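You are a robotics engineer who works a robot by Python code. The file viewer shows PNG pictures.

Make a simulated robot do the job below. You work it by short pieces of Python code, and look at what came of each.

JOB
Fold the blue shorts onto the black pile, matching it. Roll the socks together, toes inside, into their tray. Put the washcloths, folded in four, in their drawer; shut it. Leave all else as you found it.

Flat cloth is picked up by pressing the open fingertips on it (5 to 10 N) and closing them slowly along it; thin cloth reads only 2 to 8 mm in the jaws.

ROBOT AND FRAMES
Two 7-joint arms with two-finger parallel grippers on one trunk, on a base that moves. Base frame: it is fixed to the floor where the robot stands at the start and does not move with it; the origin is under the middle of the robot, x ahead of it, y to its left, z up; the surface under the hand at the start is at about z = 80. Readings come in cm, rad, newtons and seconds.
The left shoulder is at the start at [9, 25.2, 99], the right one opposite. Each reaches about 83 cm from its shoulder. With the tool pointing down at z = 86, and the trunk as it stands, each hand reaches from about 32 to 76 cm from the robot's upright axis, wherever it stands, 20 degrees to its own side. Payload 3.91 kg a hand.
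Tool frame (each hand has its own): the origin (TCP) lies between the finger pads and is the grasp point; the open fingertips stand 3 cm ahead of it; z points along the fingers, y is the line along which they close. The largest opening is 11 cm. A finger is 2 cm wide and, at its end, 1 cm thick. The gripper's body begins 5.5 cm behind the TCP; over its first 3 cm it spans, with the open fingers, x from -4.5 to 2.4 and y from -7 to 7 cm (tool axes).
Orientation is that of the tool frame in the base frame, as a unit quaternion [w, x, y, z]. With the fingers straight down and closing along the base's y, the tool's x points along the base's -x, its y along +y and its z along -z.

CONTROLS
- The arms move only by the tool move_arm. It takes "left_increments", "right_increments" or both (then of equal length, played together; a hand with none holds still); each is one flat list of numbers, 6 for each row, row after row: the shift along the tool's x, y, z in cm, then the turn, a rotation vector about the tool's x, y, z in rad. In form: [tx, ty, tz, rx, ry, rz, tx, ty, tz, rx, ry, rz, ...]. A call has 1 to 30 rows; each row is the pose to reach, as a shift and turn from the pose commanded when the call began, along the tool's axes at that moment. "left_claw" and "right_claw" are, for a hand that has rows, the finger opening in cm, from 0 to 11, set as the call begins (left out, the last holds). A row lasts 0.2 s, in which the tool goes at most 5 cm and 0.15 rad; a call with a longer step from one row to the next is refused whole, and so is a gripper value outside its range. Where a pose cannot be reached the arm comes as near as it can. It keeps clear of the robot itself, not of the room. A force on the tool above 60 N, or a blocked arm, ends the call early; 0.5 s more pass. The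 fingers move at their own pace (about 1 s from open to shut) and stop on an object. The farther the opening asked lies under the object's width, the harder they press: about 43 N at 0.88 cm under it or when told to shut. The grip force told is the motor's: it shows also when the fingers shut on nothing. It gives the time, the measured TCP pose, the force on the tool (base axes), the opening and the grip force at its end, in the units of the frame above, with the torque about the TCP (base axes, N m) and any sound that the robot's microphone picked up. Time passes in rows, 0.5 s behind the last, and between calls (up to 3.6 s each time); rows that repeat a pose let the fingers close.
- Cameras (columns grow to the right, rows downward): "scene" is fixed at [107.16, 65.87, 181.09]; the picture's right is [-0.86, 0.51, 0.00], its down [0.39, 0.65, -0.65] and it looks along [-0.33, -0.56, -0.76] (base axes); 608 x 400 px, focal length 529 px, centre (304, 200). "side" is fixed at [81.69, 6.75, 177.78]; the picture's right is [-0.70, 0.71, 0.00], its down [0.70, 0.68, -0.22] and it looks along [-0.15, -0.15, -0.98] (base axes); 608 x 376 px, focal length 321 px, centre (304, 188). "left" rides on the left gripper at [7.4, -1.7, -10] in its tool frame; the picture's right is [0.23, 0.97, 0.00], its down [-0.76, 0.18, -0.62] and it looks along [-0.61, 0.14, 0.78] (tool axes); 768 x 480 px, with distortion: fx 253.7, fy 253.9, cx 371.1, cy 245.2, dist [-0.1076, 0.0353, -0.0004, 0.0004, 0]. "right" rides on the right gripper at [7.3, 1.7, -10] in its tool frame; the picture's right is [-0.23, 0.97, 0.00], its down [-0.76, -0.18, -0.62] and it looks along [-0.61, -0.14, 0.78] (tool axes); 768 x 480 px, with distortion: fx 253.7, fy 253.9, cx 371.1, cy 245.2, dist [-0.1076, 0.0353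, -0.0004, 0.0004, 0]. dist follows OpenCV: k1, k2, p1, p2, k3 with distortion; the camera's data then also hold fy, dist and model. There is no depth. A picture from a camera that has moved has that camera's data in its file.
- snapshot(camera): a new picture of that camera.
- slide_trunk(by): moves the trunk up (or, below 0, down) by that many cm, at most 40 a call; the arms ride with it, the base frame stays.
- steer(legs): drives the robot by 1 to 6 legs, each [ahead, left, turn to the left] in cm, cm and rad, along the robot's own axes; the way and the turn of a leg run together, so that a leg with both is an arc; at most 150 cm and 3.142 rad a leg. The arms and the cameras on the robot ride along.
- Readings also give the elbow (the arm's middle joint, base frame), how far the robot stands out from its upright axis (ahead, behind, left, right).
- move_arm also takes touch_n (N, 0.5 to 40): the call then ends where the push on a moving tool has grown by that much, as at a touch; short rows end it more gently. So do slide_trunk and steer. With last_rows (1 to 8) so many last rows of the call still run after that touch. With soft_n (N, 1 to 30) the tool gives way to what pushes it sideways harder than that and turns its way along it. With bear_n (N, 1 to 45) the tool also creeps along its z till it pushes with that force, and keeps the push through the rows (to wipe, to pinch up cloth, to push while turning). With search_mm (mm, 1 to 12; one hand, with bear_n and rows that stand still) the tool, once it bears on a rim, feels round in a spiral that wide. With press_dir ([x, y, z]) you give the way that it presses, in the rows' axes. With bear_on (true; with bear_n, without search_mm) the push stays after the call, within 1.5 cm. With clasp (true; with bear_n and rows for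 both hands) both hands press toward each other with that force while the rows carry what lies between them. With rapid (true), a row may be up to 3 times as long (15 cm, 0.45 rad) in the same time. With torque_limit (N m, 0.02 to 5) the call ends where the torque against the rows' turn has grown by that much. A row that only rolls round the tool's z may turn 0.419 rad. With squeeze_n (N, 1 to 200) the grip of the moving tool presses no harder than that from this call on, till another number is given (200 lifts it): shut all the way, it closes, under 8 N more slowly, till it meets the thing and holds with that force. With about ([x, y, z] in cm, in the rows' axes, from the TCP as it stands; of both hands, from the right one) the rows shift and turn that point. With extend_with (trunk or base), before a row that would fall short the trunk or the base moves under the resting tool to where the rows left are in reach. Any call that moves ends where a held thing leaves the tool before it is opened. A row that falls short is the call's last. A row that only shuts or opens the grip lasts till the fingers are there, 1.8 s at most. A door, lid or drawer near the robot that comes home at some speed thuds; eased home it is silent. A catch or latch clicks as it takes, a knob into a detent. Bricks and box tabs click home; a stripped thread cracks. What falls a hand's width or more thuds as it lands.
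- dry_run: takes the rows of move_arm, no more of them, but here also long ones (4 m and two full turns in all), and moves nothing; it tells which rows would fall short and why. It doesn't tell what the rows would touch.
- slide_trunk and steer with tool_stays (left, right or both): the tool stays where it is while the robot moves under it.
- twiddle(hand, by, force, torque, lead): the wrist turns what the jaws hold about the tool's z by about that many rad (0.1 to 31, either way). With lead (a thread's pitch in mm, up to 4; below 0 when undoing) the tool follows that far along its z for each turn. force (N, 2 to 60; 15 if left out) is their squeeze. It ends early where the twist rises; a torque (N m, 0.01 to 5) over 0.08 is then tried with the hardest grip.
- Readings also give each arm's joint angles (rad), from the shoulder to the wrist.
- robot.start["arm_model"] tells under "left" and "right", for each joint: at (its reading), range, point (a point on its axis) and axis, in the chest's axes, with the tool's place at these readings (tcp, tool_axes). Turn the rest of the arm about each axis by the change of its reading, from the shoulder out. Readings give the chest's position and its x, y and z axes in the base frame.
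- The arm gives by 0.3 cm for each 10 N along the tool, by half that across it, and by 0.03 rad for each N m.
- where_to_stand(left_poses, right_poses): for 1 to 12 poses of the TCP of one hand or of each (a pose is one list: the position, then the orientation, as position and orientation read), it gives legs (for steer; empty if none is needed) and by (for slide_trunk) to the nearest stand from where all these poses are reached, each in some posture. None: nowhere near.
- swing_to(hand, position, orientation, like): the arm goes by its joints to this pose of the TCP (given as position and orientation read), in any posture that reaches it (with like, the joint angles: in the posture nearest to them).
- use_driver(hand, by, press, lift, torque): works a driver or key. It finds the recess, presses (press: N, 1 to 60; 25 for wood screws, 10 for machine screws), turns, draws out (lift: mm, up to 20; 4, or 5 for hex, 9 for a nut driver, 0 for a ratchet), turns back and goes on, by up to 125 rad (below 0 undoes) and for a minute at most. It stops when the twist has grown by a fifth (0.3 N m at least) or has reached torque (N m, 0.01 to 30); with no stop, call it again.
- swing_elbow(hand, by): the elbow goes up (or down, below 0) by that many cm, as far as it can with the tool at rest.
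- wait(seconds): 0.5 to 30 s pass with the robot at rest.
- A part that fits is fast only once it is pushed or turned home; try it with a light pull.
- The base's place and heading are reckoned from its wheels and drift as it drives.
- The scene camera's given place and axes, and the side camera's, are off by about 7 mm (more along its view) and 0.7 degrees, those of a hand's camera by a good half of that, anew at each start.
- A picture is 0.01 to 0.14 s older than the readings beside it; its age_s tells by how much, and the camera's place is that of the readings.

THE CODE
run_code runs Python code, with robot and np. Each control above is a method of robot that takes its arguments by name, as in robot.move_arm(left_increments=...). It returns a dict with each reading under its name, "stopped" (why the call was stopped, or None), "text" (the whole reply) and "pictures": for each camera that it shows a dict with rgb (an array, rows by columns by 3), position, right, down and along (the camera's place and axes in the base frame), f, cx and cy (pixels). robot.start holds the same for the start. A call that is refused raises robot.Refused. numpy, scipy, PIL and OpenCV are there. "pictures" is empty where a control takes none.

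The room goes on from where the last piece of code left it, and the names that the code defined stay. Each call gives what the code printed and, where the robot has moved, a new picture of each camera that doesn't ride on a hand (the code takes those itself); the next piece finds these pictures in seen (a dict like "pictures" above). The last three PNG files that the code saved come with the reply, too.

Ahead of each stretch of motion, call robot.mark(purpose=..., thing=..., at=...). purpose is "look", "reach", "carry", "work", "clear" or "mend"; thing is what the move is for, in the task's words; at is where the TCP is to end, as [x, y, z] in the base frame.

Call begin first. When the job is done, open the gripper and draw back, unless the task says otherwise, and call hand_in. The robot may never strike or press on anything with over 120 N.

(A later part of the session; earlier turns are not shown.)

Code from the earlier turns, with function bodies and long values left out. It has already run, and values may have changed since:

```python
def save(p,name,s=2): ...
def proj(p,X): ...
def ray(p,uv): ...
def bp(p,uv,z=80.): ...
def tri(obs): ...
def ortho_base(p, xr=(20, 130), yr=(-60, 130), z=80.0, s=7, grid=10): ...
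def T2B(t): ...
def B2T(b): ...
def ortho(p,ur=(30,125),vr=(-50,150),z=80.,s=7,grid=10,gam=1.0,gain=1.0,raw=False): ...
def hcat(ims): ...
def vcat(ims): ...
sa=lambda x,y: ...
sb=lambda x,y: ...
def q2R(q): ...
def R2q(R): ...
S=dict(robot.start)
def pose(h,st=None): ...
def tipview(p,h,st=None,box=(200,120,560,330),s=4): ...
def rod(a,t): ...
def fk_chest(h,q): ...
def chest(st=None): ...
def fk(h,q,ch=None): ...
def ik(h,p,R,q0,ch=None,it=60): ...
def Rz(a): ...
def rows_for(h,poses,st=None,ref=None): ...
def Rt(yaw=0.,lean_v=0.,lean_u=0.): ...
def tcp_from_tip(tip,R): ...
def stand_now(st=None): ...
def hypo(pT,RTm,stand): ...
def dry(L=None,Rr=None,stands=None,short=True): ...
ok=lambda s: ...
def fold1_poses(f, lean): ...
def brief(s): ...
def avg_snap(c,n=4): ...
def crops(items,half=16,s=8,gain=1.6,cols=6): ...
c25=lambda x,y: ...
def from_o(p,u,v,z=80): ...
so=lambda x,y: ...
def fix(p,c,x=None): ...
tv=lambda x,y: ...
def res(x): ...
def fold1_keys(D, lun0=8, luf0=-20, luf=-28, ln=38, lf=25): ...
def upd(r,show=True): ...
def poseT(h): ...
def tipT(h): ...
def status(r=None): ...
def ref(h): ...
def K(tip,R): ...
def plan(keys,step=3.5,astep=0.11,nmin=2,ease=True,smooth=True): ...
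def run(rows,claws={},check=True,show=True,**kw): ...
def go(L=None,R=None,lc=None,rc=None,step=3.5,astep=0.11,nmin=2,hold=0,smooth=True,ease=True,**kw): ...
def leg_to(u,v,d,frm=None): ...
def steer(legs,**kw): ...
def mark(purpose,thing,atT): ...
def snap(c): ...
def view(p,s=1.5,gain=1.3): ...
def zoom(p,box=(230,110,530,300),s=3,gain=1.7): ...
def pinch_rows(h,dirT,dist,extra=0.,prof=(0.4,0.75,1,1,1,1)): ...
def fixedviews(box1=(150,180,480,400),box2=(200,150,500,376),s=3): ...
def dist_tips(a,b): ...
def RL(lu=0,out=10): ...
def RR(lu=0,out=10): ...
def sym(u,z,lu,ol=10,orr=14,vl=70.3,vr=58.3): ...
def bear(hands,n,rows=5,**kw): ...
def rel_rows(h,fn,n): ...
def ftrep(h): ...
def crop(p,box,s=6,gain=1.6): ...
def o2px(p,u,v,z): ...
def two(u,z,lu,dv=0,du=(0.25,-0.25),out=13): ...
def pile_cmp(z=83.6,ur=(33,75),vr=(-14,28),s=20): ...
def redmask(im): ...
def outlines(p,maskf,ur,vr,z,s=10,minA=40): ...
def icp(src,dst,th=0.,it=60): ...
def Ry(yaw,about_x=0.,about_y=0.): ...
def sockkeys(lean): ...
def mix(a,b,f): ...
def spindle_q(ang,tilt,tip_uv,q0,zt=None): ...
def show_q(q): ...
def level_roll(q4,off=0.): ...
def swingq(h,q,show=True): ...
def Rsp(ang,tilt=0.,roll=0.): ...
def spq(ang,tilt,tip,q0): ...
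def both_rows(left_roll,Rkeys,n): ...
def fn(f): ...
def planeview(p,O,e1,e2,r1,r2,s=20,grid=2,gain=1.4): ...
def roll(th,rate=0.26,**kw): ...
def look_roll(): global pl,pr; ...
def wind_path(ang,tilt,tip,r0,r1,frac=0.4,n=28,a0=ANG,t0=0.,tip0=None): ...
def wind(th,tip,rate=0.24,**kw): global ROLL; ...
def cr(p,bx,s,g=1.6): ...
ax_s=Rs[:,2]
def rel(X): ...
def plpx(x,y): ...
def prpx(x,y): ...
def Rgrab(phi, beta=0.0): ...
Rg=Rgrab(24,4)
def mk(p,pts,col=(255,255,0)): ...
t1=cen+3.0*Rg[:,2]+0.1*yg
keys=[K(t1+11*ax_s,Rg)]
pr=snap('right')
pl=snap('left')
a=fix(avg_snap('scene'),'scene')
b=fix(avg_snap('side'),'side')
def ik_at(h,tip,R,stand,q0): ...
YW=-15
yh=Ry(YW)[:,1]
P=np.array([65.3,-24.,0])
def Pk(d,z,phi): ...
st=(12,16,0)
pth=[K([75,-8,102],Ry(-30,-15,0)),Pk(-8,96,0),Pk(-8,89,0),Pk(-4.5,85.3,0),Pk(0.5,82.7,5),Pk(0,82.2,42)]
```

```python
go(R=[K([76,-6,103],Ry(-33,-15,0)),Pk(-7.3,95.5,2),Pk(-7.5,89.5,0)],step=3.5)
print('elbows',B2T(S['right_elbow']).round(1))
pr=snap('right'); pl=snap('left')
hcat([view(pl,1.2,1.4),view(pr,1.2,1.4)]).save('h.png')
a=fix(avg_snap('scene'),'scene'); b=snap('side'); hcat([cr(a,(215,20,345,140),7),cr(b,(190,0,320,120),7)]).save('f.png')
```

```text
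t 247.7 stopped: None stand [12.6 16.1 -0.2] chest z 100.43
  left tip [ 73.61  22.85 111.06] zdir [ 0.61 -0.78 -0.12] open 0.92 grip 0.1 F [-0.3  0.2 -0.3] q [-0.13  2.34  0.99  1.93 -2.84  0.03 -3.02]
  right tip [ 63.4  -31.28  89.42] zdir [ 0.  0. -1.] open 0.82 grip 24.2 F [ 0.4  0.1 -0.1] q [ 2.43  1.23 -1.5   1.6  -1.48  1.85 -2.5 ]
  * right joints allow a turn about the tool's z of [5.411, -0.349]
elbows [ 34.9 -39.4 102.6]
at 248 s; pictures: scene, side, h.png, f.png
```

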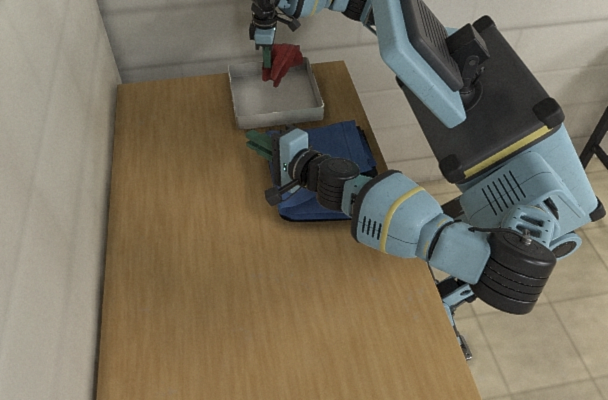

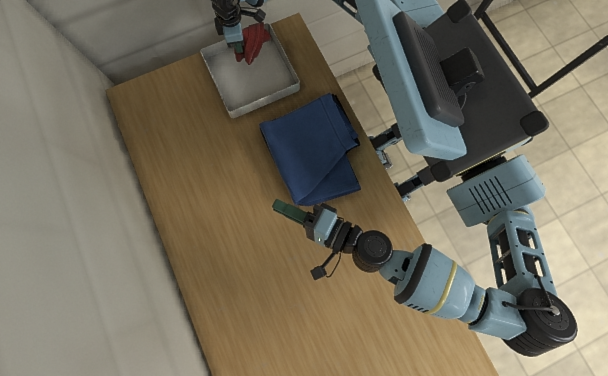

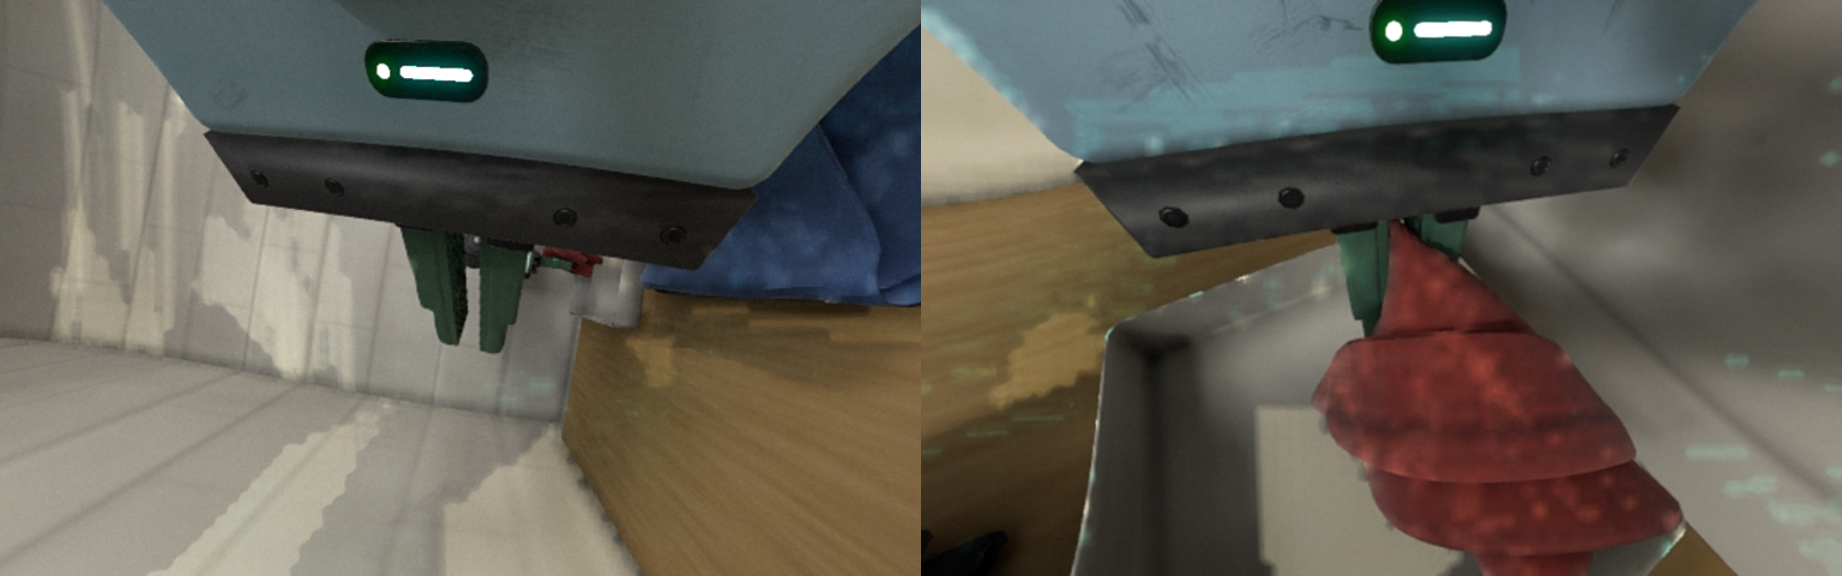

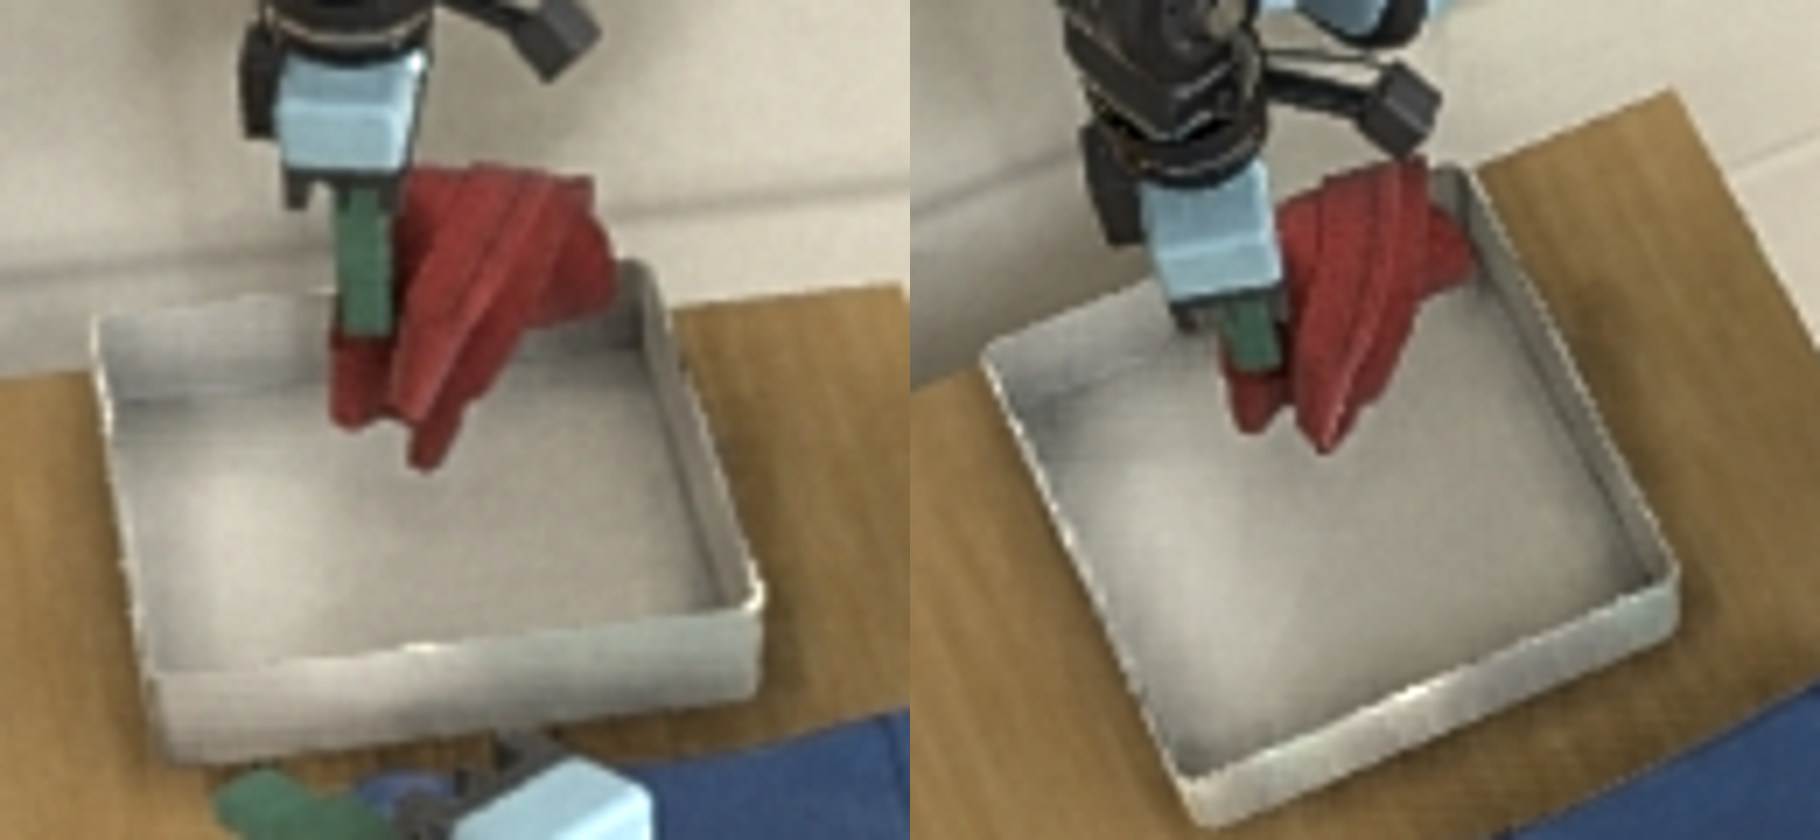

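```python
mark('carry','lay the sock roll on its cuffs in the tray',Pk(0.5,82.7,10)[0])
go(R=[Pk(-6.3,87,0),Pk(-3.5,84.8,0),Pk(0.5,82.9,10)],step=1.2)
print('elbows',B2T(S['right_elbow']).round(1))
pr=snap('right')
a=fix(avg_snap('scene'),'scene'); b=snap('side'); hcat([cr(a,(215,20,345,140),7,1.4),cr(b,(190,0,320,120),7,1.4)]).save('f.png')
view(pr,1.5,1.3).save('h.png')
```

```text
t 250.8 stopped: None stand [12.6 16.1 -0.2] chest z 100.47
  left tip [ 73.61  22.84 111.06] zdir [ 0.61 -0.78 -0.12] open 0.92 grip 0.2 F [-0.2  0.2 -0.4] q [-0.14  2.34  1.    1.94 -2.84  0.04 -3.02]
  right tip [ 65.45 -23.57  82.87] zdir [ 0.04  0.17 -0.98] open 0.8 grip 24.3 F [ 0.3  0.2 -0.2] q [ 2.29  1.2  -1.52  1.69 -1.4   1.57 -2.38]
  * right joints allow a turn about the tool's z of [5.411, -0.524]
elbows [ 36.2 -38.9 100.7]
at 251 s; pictures: scene, side, f.png, h.png
```

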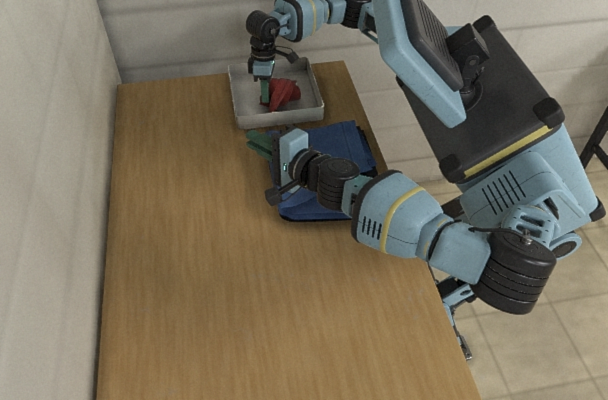

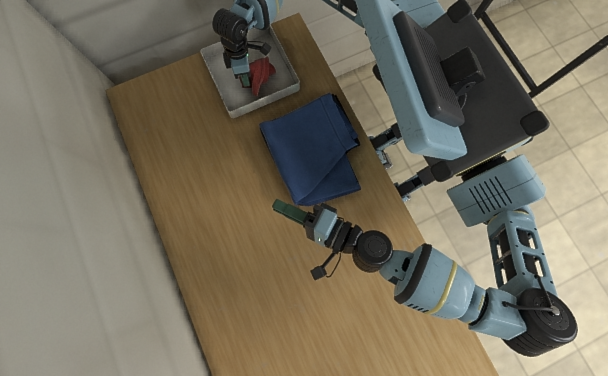

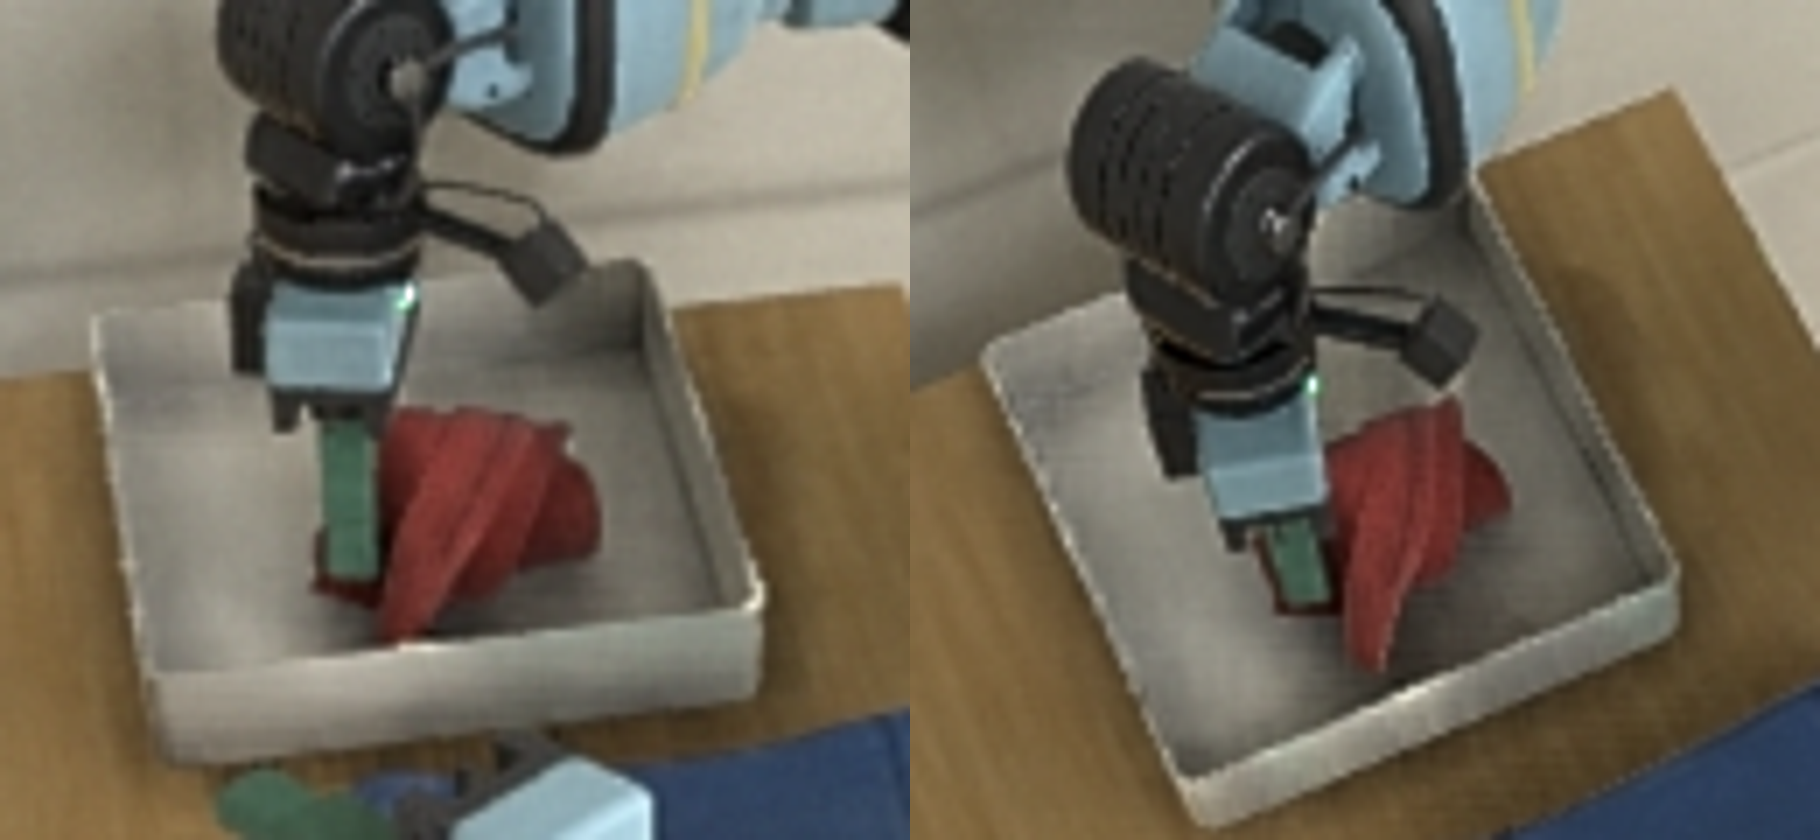

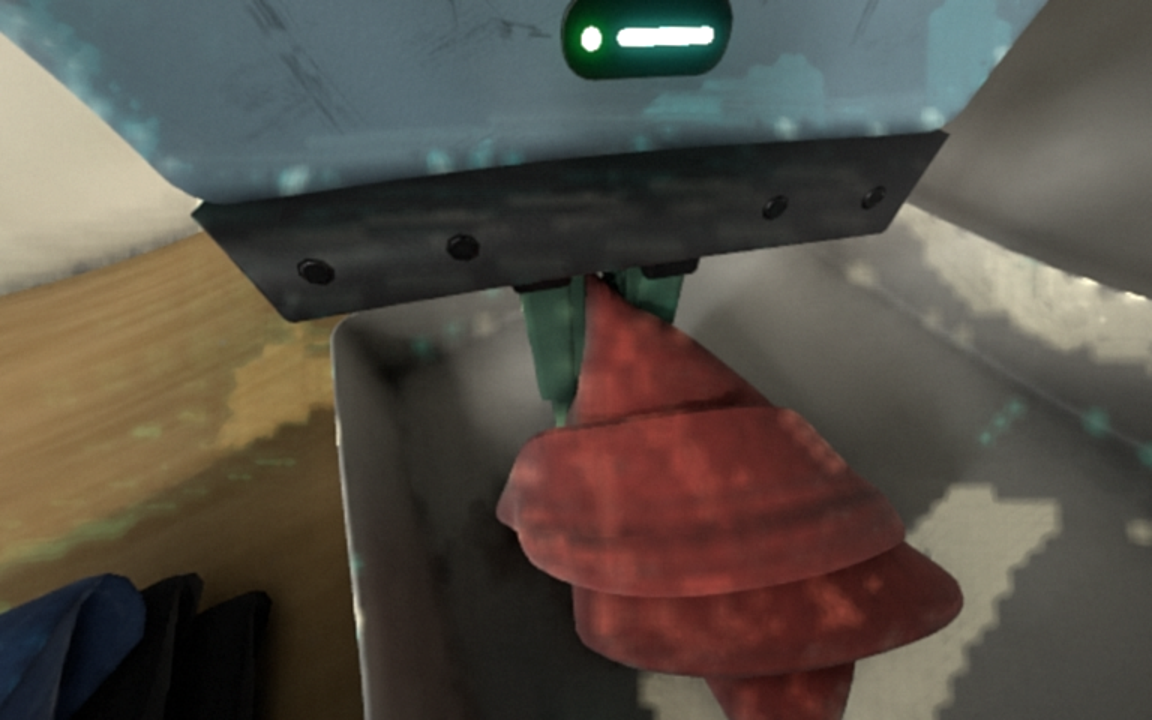

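```python
go(R=[Pk(1.3,82.1,0),Pk(3.0,81.9,-8)],step=1.0,astep=0.06)
pr=snap('right')
a=fix(avg_snap('scene'),'scene'); b=fix(avg_snap('side'),'side'); hcat([cr(a,(215,20,345,140),7,1.4),cr(b,(190,0,320,120),7,1.4)]).save('f.png')
view(pr,1.5,1.3).save('h.png')
```

```text
t 252.9 stopped: None stand [12.6 16.1 -0.2] chest z 100.51
  left tip [ 73.59  22.83 111.05] zdir [ 0.61 -0.78 -0.12] open 0.92 grip 0.0 F [-0.2  0.2 -0.4] q [-0.14  2.34  1.    1.94 -2.84  0.04 -3.02]
  right tip [ 66.14 -21.14  81.89] zdir [-0.04 -0.13 -0.99] open 0.8 grip 23.8 F [ 0.1  0.1 -0.8] q [ 2.34  1.01 -1.63  1.7  -1.57  1.73 -2.19]
  * right joints allow a turn about the tool's z of [5.061, -0.698]
at 254 s; pictures: scene, side, f.png, h.png
```

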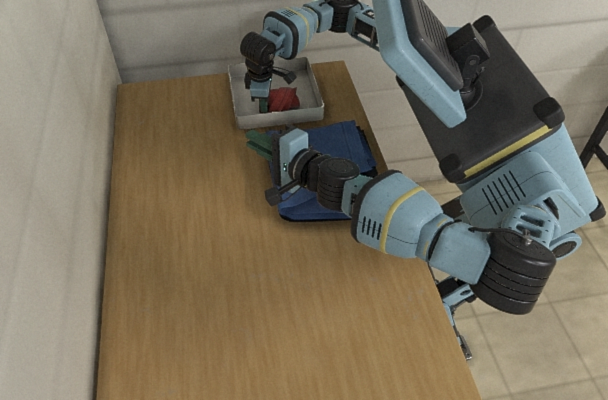

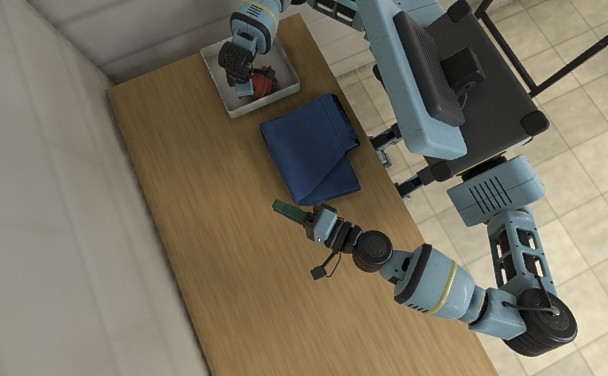

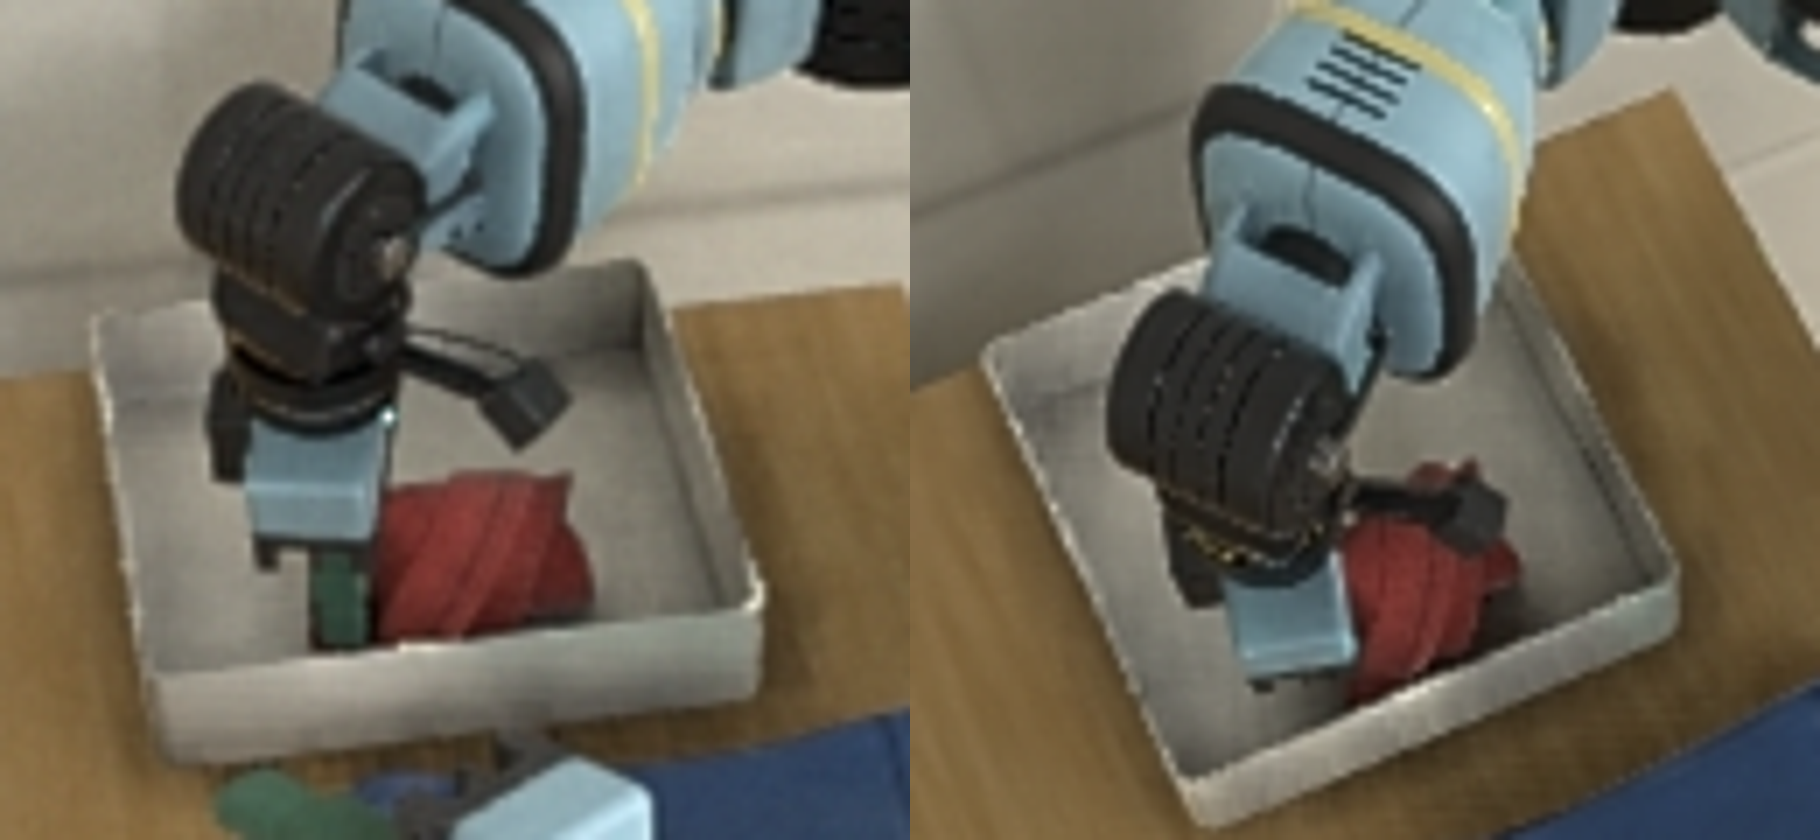

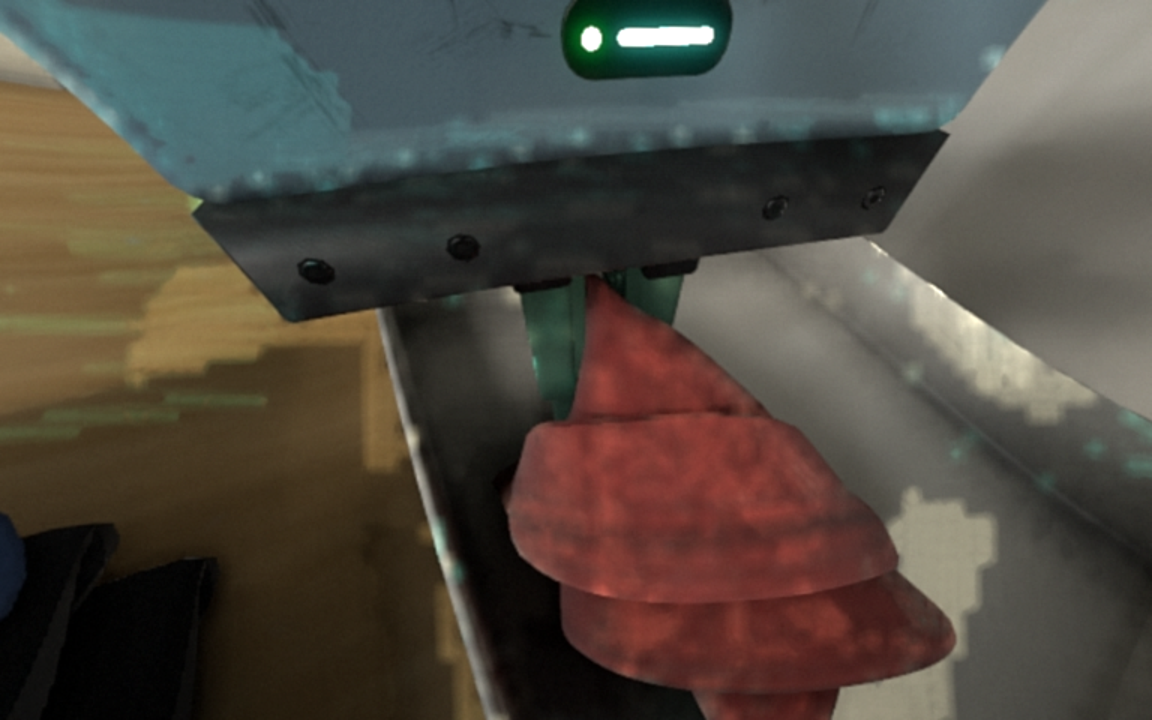

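```python
t0=tipT('right'); Rn=poseT('right')[1]; xh=Rn[:,0]
mark('clear','let go of the sock roll',t0-3.2*xh+[0,0,15])
go(R=[K(t0+[0,0,0.1],Rn)],rc=3.0,nmin=3,squeeze_n=200,show=False)
go(R=[K(t0-3.2*xh+[0,0,1.0],Rn),K(t0-4*xh+[0,0,6],Ry(YW,4,0)),K(t0-2*xh+[0,0,14],Ry(YW,0,0))],step=2.0)
pr=snap('right')
a=fix(avg_snap('scene'),'scene'); b=fix(avg_snap('side'),'side'); hcat([cr(a,(215,20,345,140),7,1.4),cr(b,(190,0,320,120),7,1.4)]).save('f.png')
view(avg_snap('right',4),1.5,1.3).save('h.png')
```

```text
t 257.4 stopped: None stand [12.6 16.1 -0.2] chest z 100.36
  left tip [ 73.61  22.85 111.06] zdir [ 0.61 -0.78 -0.12] open 0.92 grip 0.0 F [-0.5  0.  -0.3] q [-0.13  2.35  0.99  1.93 -2.84  0.03 -3.02]
  right tip [ 68.11 -21.67  95.9 ] zdir [ 0. -0. -1.] open 2.99 grip 0.0 F [ 0.2  0.2 -0.2] q [ 2.55  0.94 -1.51  1.46 -1.4   1.92 -2.33]
  * right joints allow a turn about the tool's z of [5.411, -0.698]
at 257 s; pictures: scene, side, f.png, h.png
```

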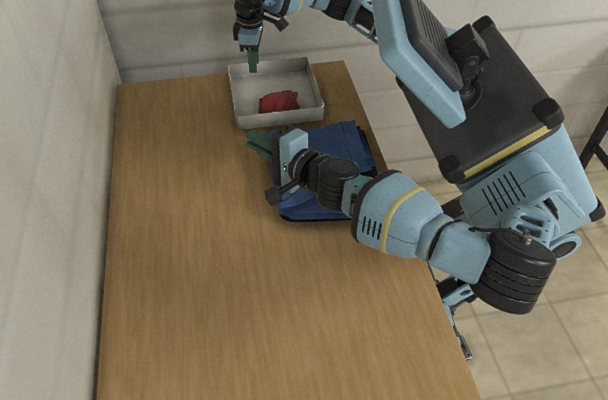

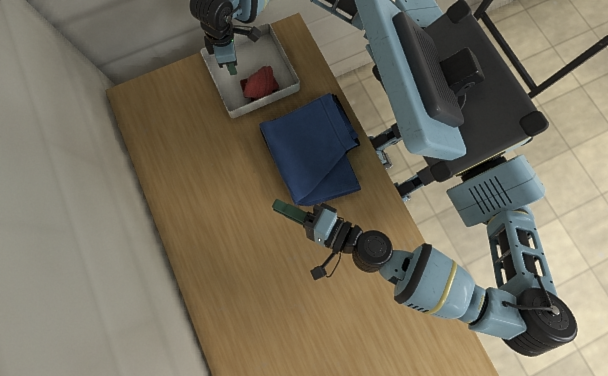

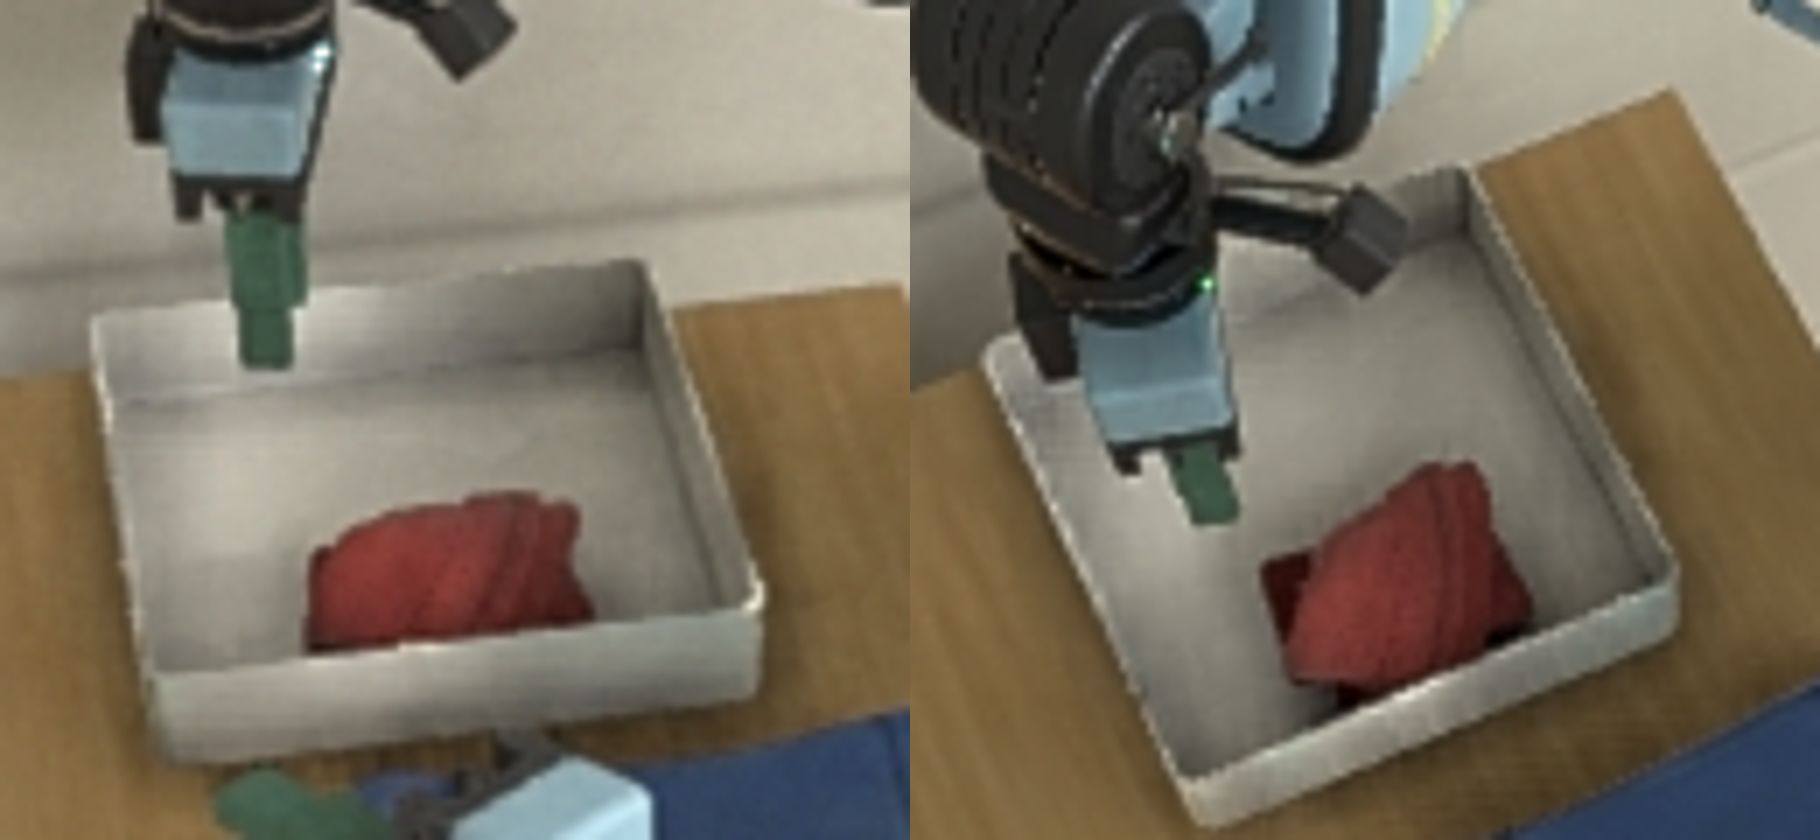

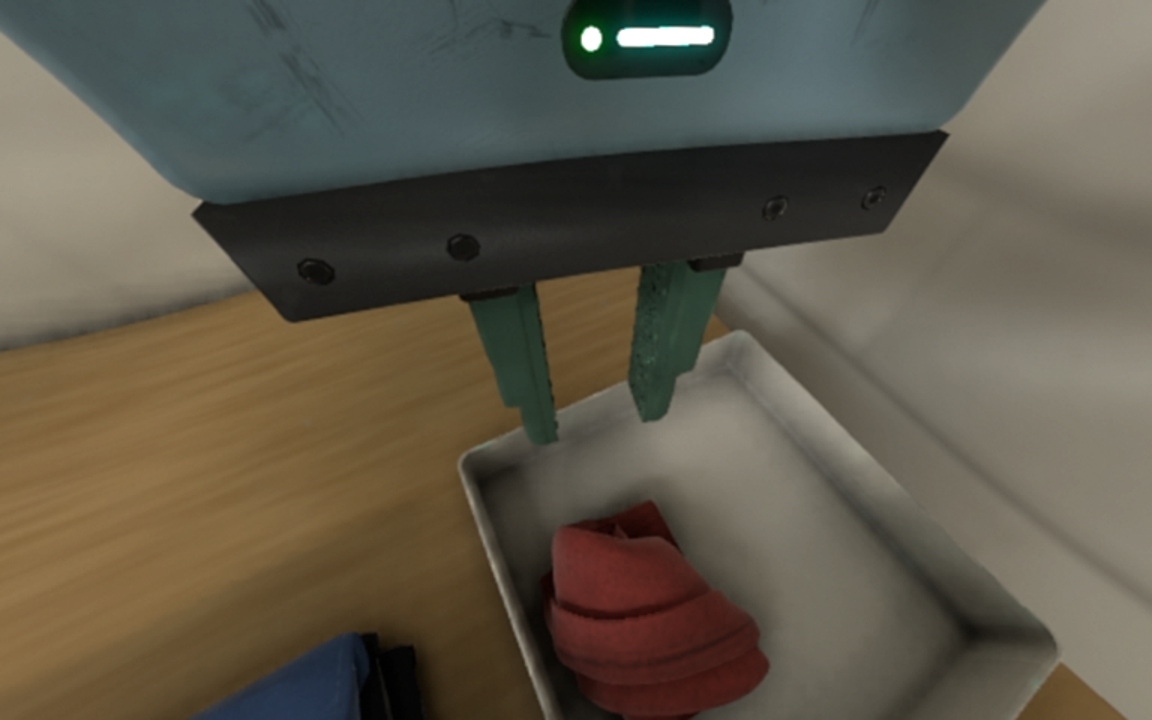

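```python
a=fix(avg_snap('scene',6),'scene'); b=fix(avg_snap('side',6),'side')
hcat([cr(a,(300,0,608,400),2.4,1.3),cr(b,(280,0,608,376),2.5,1.3)]).save('f.png')
st0=robot.start['pictures']; print(st0.keys())
hcat([view(st0['left'],1.2,1.3),view(st0['right'],1.2,1.3)]).save('h.png')
hcat([cr(st0['scene'],(0,0,608,400),1.5,1.2),cr(st0['side'],(0,0,608,376),1.5,1.2)]).save('s.png')
```

```text
dict_keys(['scene', 'right', 'left', 'side'])
at 257 s; pictures: f.png, h.png, s.png
```

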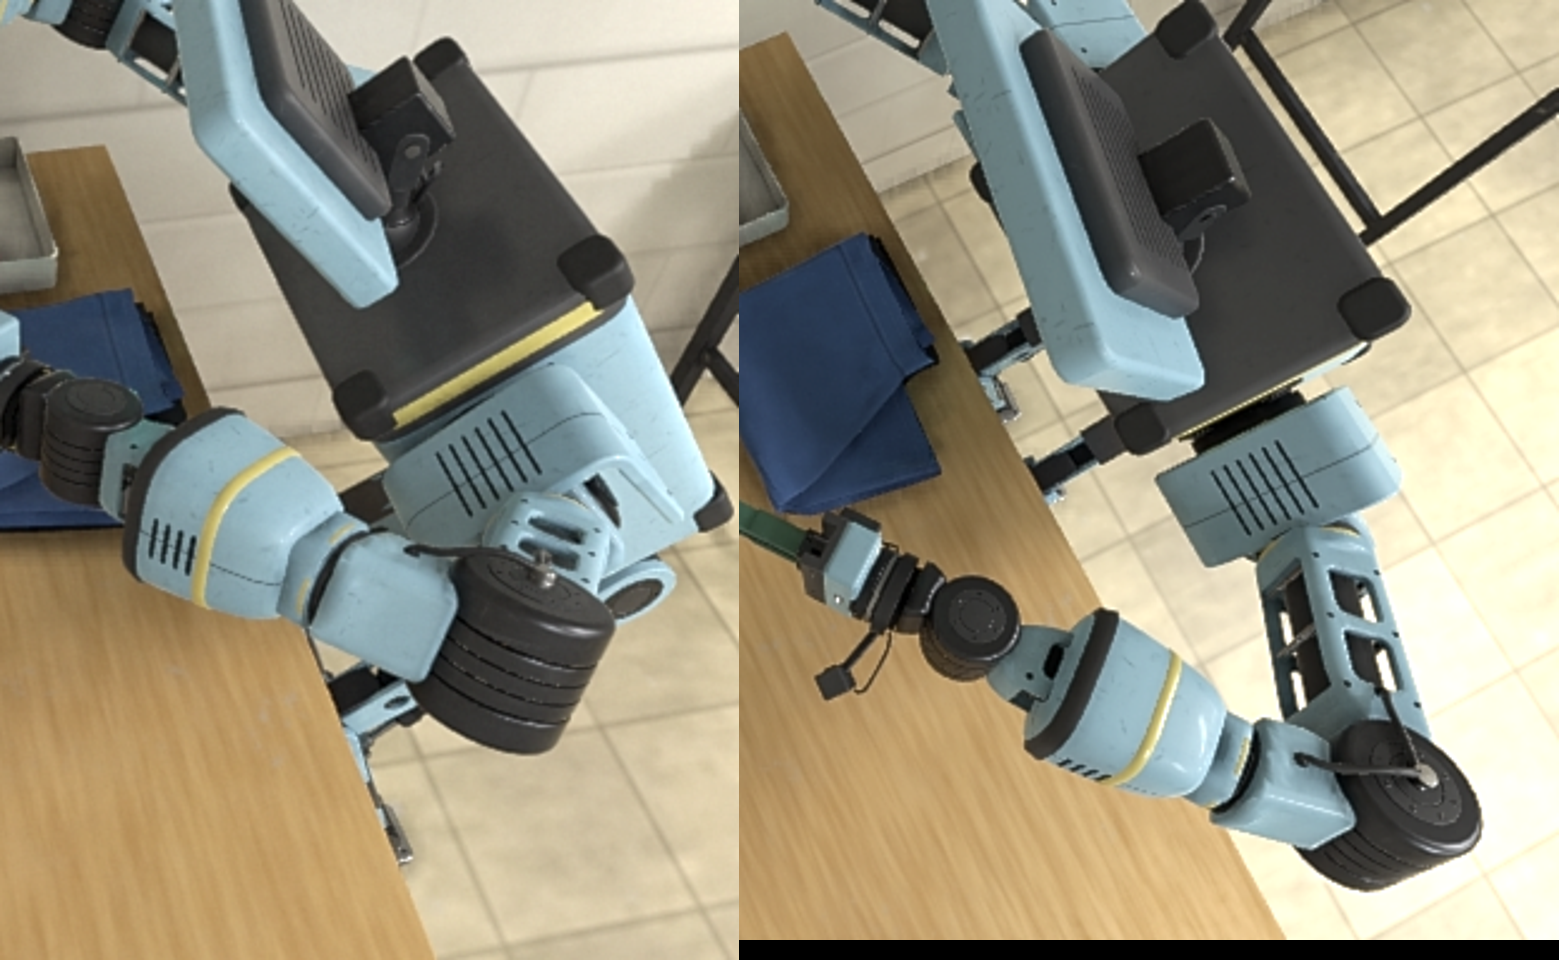

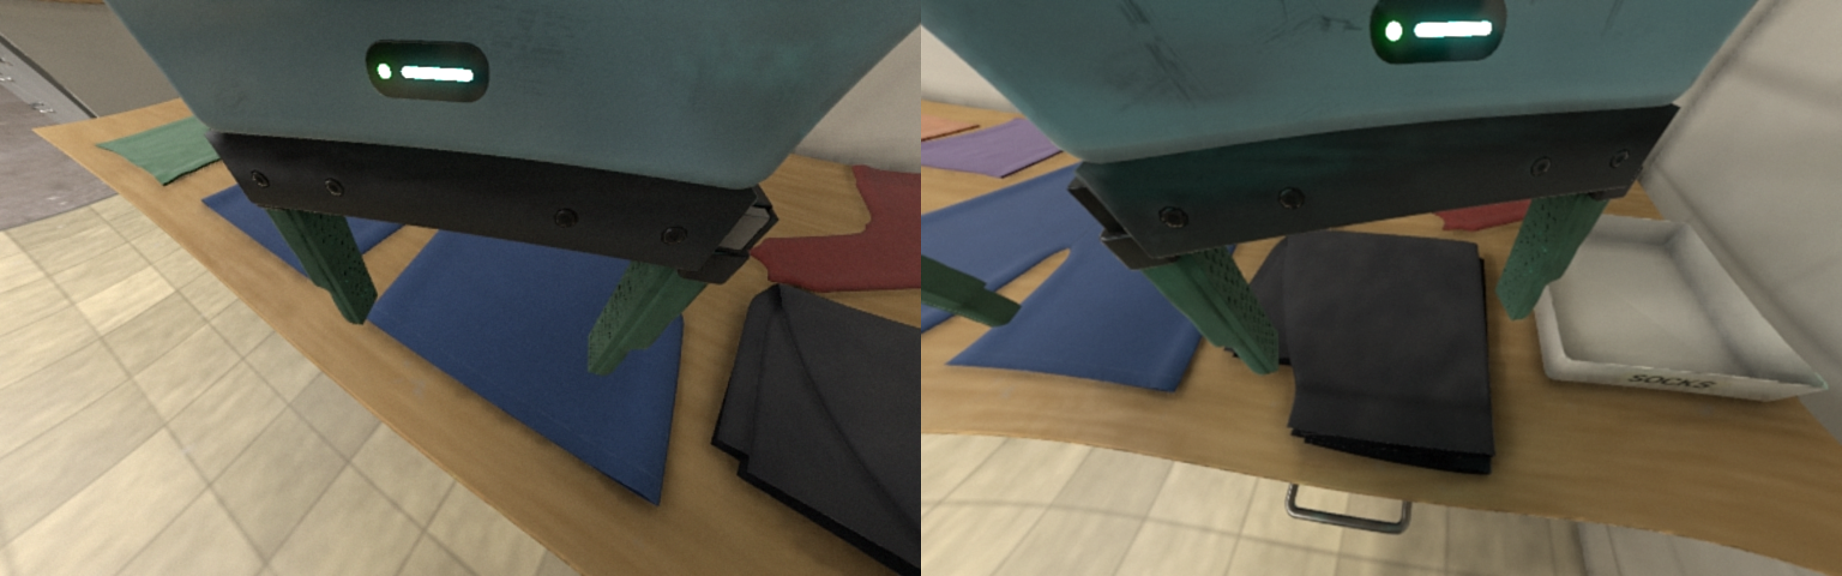

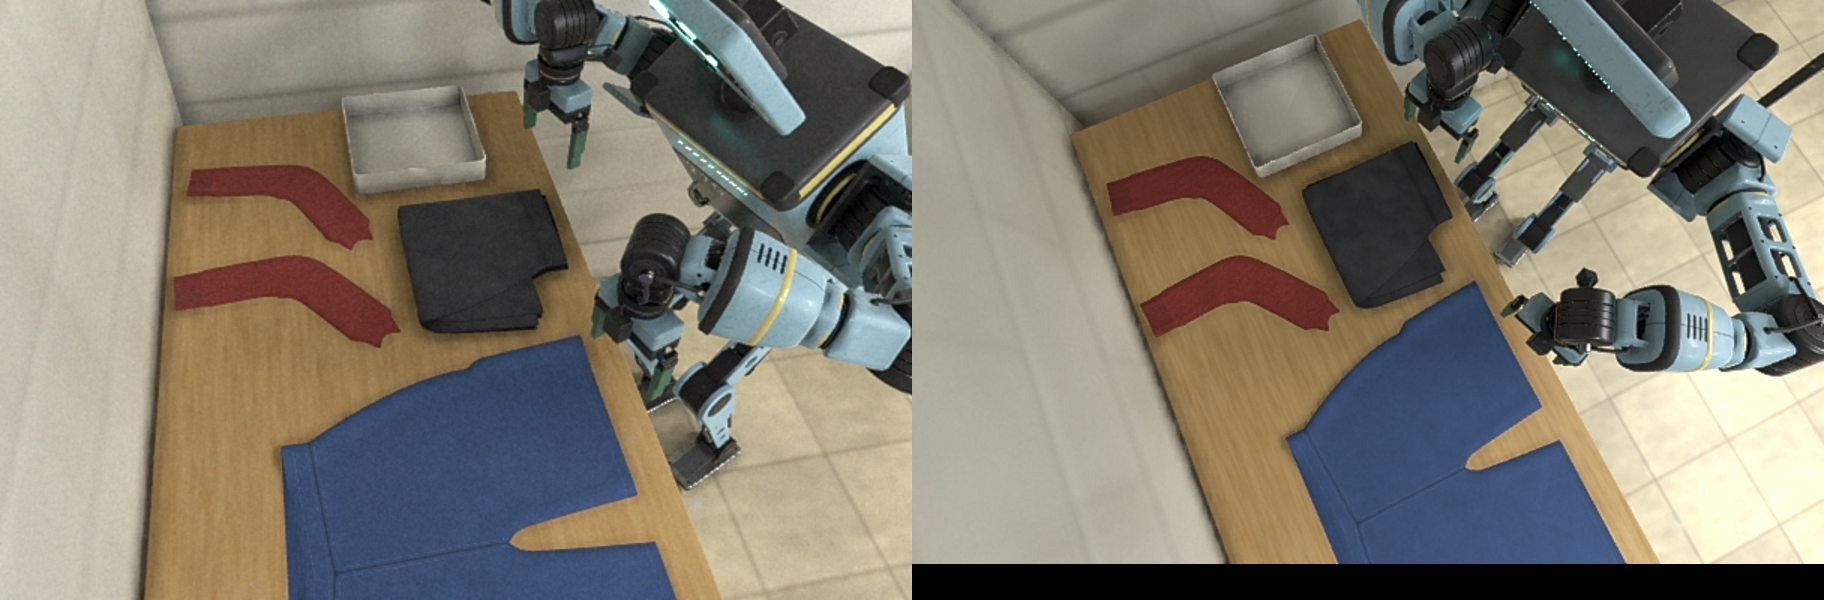

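```python
for uv in ((532,97),(608,39),(479,15),(470,20)):
    print(uv,[B2T(bp(b,uv,z)).round(0) for z in (2,15)])
hcat([ortho(b,(-130,40),(-70,130),2,4,grid=20,gain=1.1),ortho(a,(-130,40),(-70,130),2,4,grid=20,gain=1.1)]).save('o.png')
print(S['stands out'],robot.start['stands out'])
def Rhor(pitch,yaw=0.,roll=90.):
    """tool pointing +u, pitched down by pitch; roll 0: camera up; +-90: jaws close up/down"""
    return Rsp(yaw,-pitch,np.radians(roll))
for st in ((-28,33,0),(-30,42,0),(-35,42,0),(-25,50,-10)):
  for rl in (90,-90):
    for pit in (15,35):
      R_=Rhor(pit,0,rl)
      pth=[K([22,3,86],Rhor(55,0,rl/2)),K([28,5,74],R_),K([36,5,71],R_),K([20,5,71],R_),K([6,5,71],R_)]
      print(st,rl,pit,brief(dry(None,pth,stands=st))[:130])
```

```text
(532, 97) [array([[-93.,   9.,   2.]]), array([[-81.,  11.,  15.]])]
(608, 39) [array([[-159.,   -4.,    2.]]), array([[-142.,   -1.,   15.]])]
(479, 15) [array([[-95., -54.,   2.]]), array([[-83., -47.,  15.]])]
(470, 20) [array([[-88., -53.,   2.]]), array([[-76., -47.,  15.]])]
[62.0, 32.0, 55.0, 57.0] [59.0, 32.0, 52.0, 50.0]
(-28, 33, 0) 90 15 right row 1, 2, 3, 4, 5 (row 1: joint 7 at its end (1 is at the shoulder); short by 9.2 cm and 1.658 rad
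(-28, 33, 0) 90 35 right row 1, 2, 3, 4, 5 (row 1: joint 7 at its end (1 is at the shoulder); short by 9.2 cm and 1.658 rad
(-28, 33, 0) -90 15 right row 2, 3, 4, 5 (row 2: joint 5 at its end (1 is at the shoulder); short by 6.1 cm and 0.489 rad
(-28, 33, 0) -90 35 right row 2, 3, 4, 5 (row 2: joint 5 at its end (1 is at the shoulder); short by 0.9 cm and 0.052 rad
(-30, 42, 0) 90 15 right row 1, 2, 3, 4, 5 (row 1: joint 7 at its end (1 is at the shoulder); short by 7.9 cm and 1.78 rad
(-30, 42, 0) 90 35 right row 1, 2, 3, 4, 5 (row 1: joint 7 at its end (1 is at the shoulder); short by 7.9 cm and 1.78 rad
(-30, 42, 0) -90 15 right row 2 (row 2: joint 5 at its end (1 is at the shoulder); short by 5.5 cm and 0.419 rad
(-30, 42, 0) -90 35 right row 5 (row 5: joint 4, 5 at its end (1 is at the shoulder); short by 7.4 cm and 0.0 rad
(-35, 42, 0) 90 15 right row 1, 2, 3, 4, 5 (row 1: joint 7 at its end (1 is at the shoulder); short by 7.2 cm and 1.833 rad
(-35, 42, 0) 90 35 right row 1, 2, 3, 4, 5 (row 1: joint 7 at its end (1 is at the shoulder); short by 7.2 cm and 1.833 rad
(-35, 42, 0) -90 15 right row 2 (row 2: joint 5 at its end (1 is at the shoulder); short by 4.9 cm and 0.384 rad
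(-35, 42, 0) -90 35 right row 5 (row 5: joint 4, 5 at its end (1 is at the shoulder); short by 2.4 cm and 0.0 rad
(-25, 50, -10) 90 15 right row 1, 2, 3, 4, 5 (row 1: joint 7 at its end (1 is at the shoulder); short by 7.6 cm and 1.972 rad
(-25, 50, -10) 90 35 right row 1, 2, 3, 4, 5 (row 1: joint 7 at its end (1 is at the shoulder); short by 7.6 cm and 1.972 rad
(-25, 50, -10) -90 15 right row 2 (row 2: joint 5 at its end (1 is at the shoulder); short by 4.3 cm and 0.349 rad
(-25, 50, -10) -90 35 ok
at 257 s; pictures: scene, side, o.png
```

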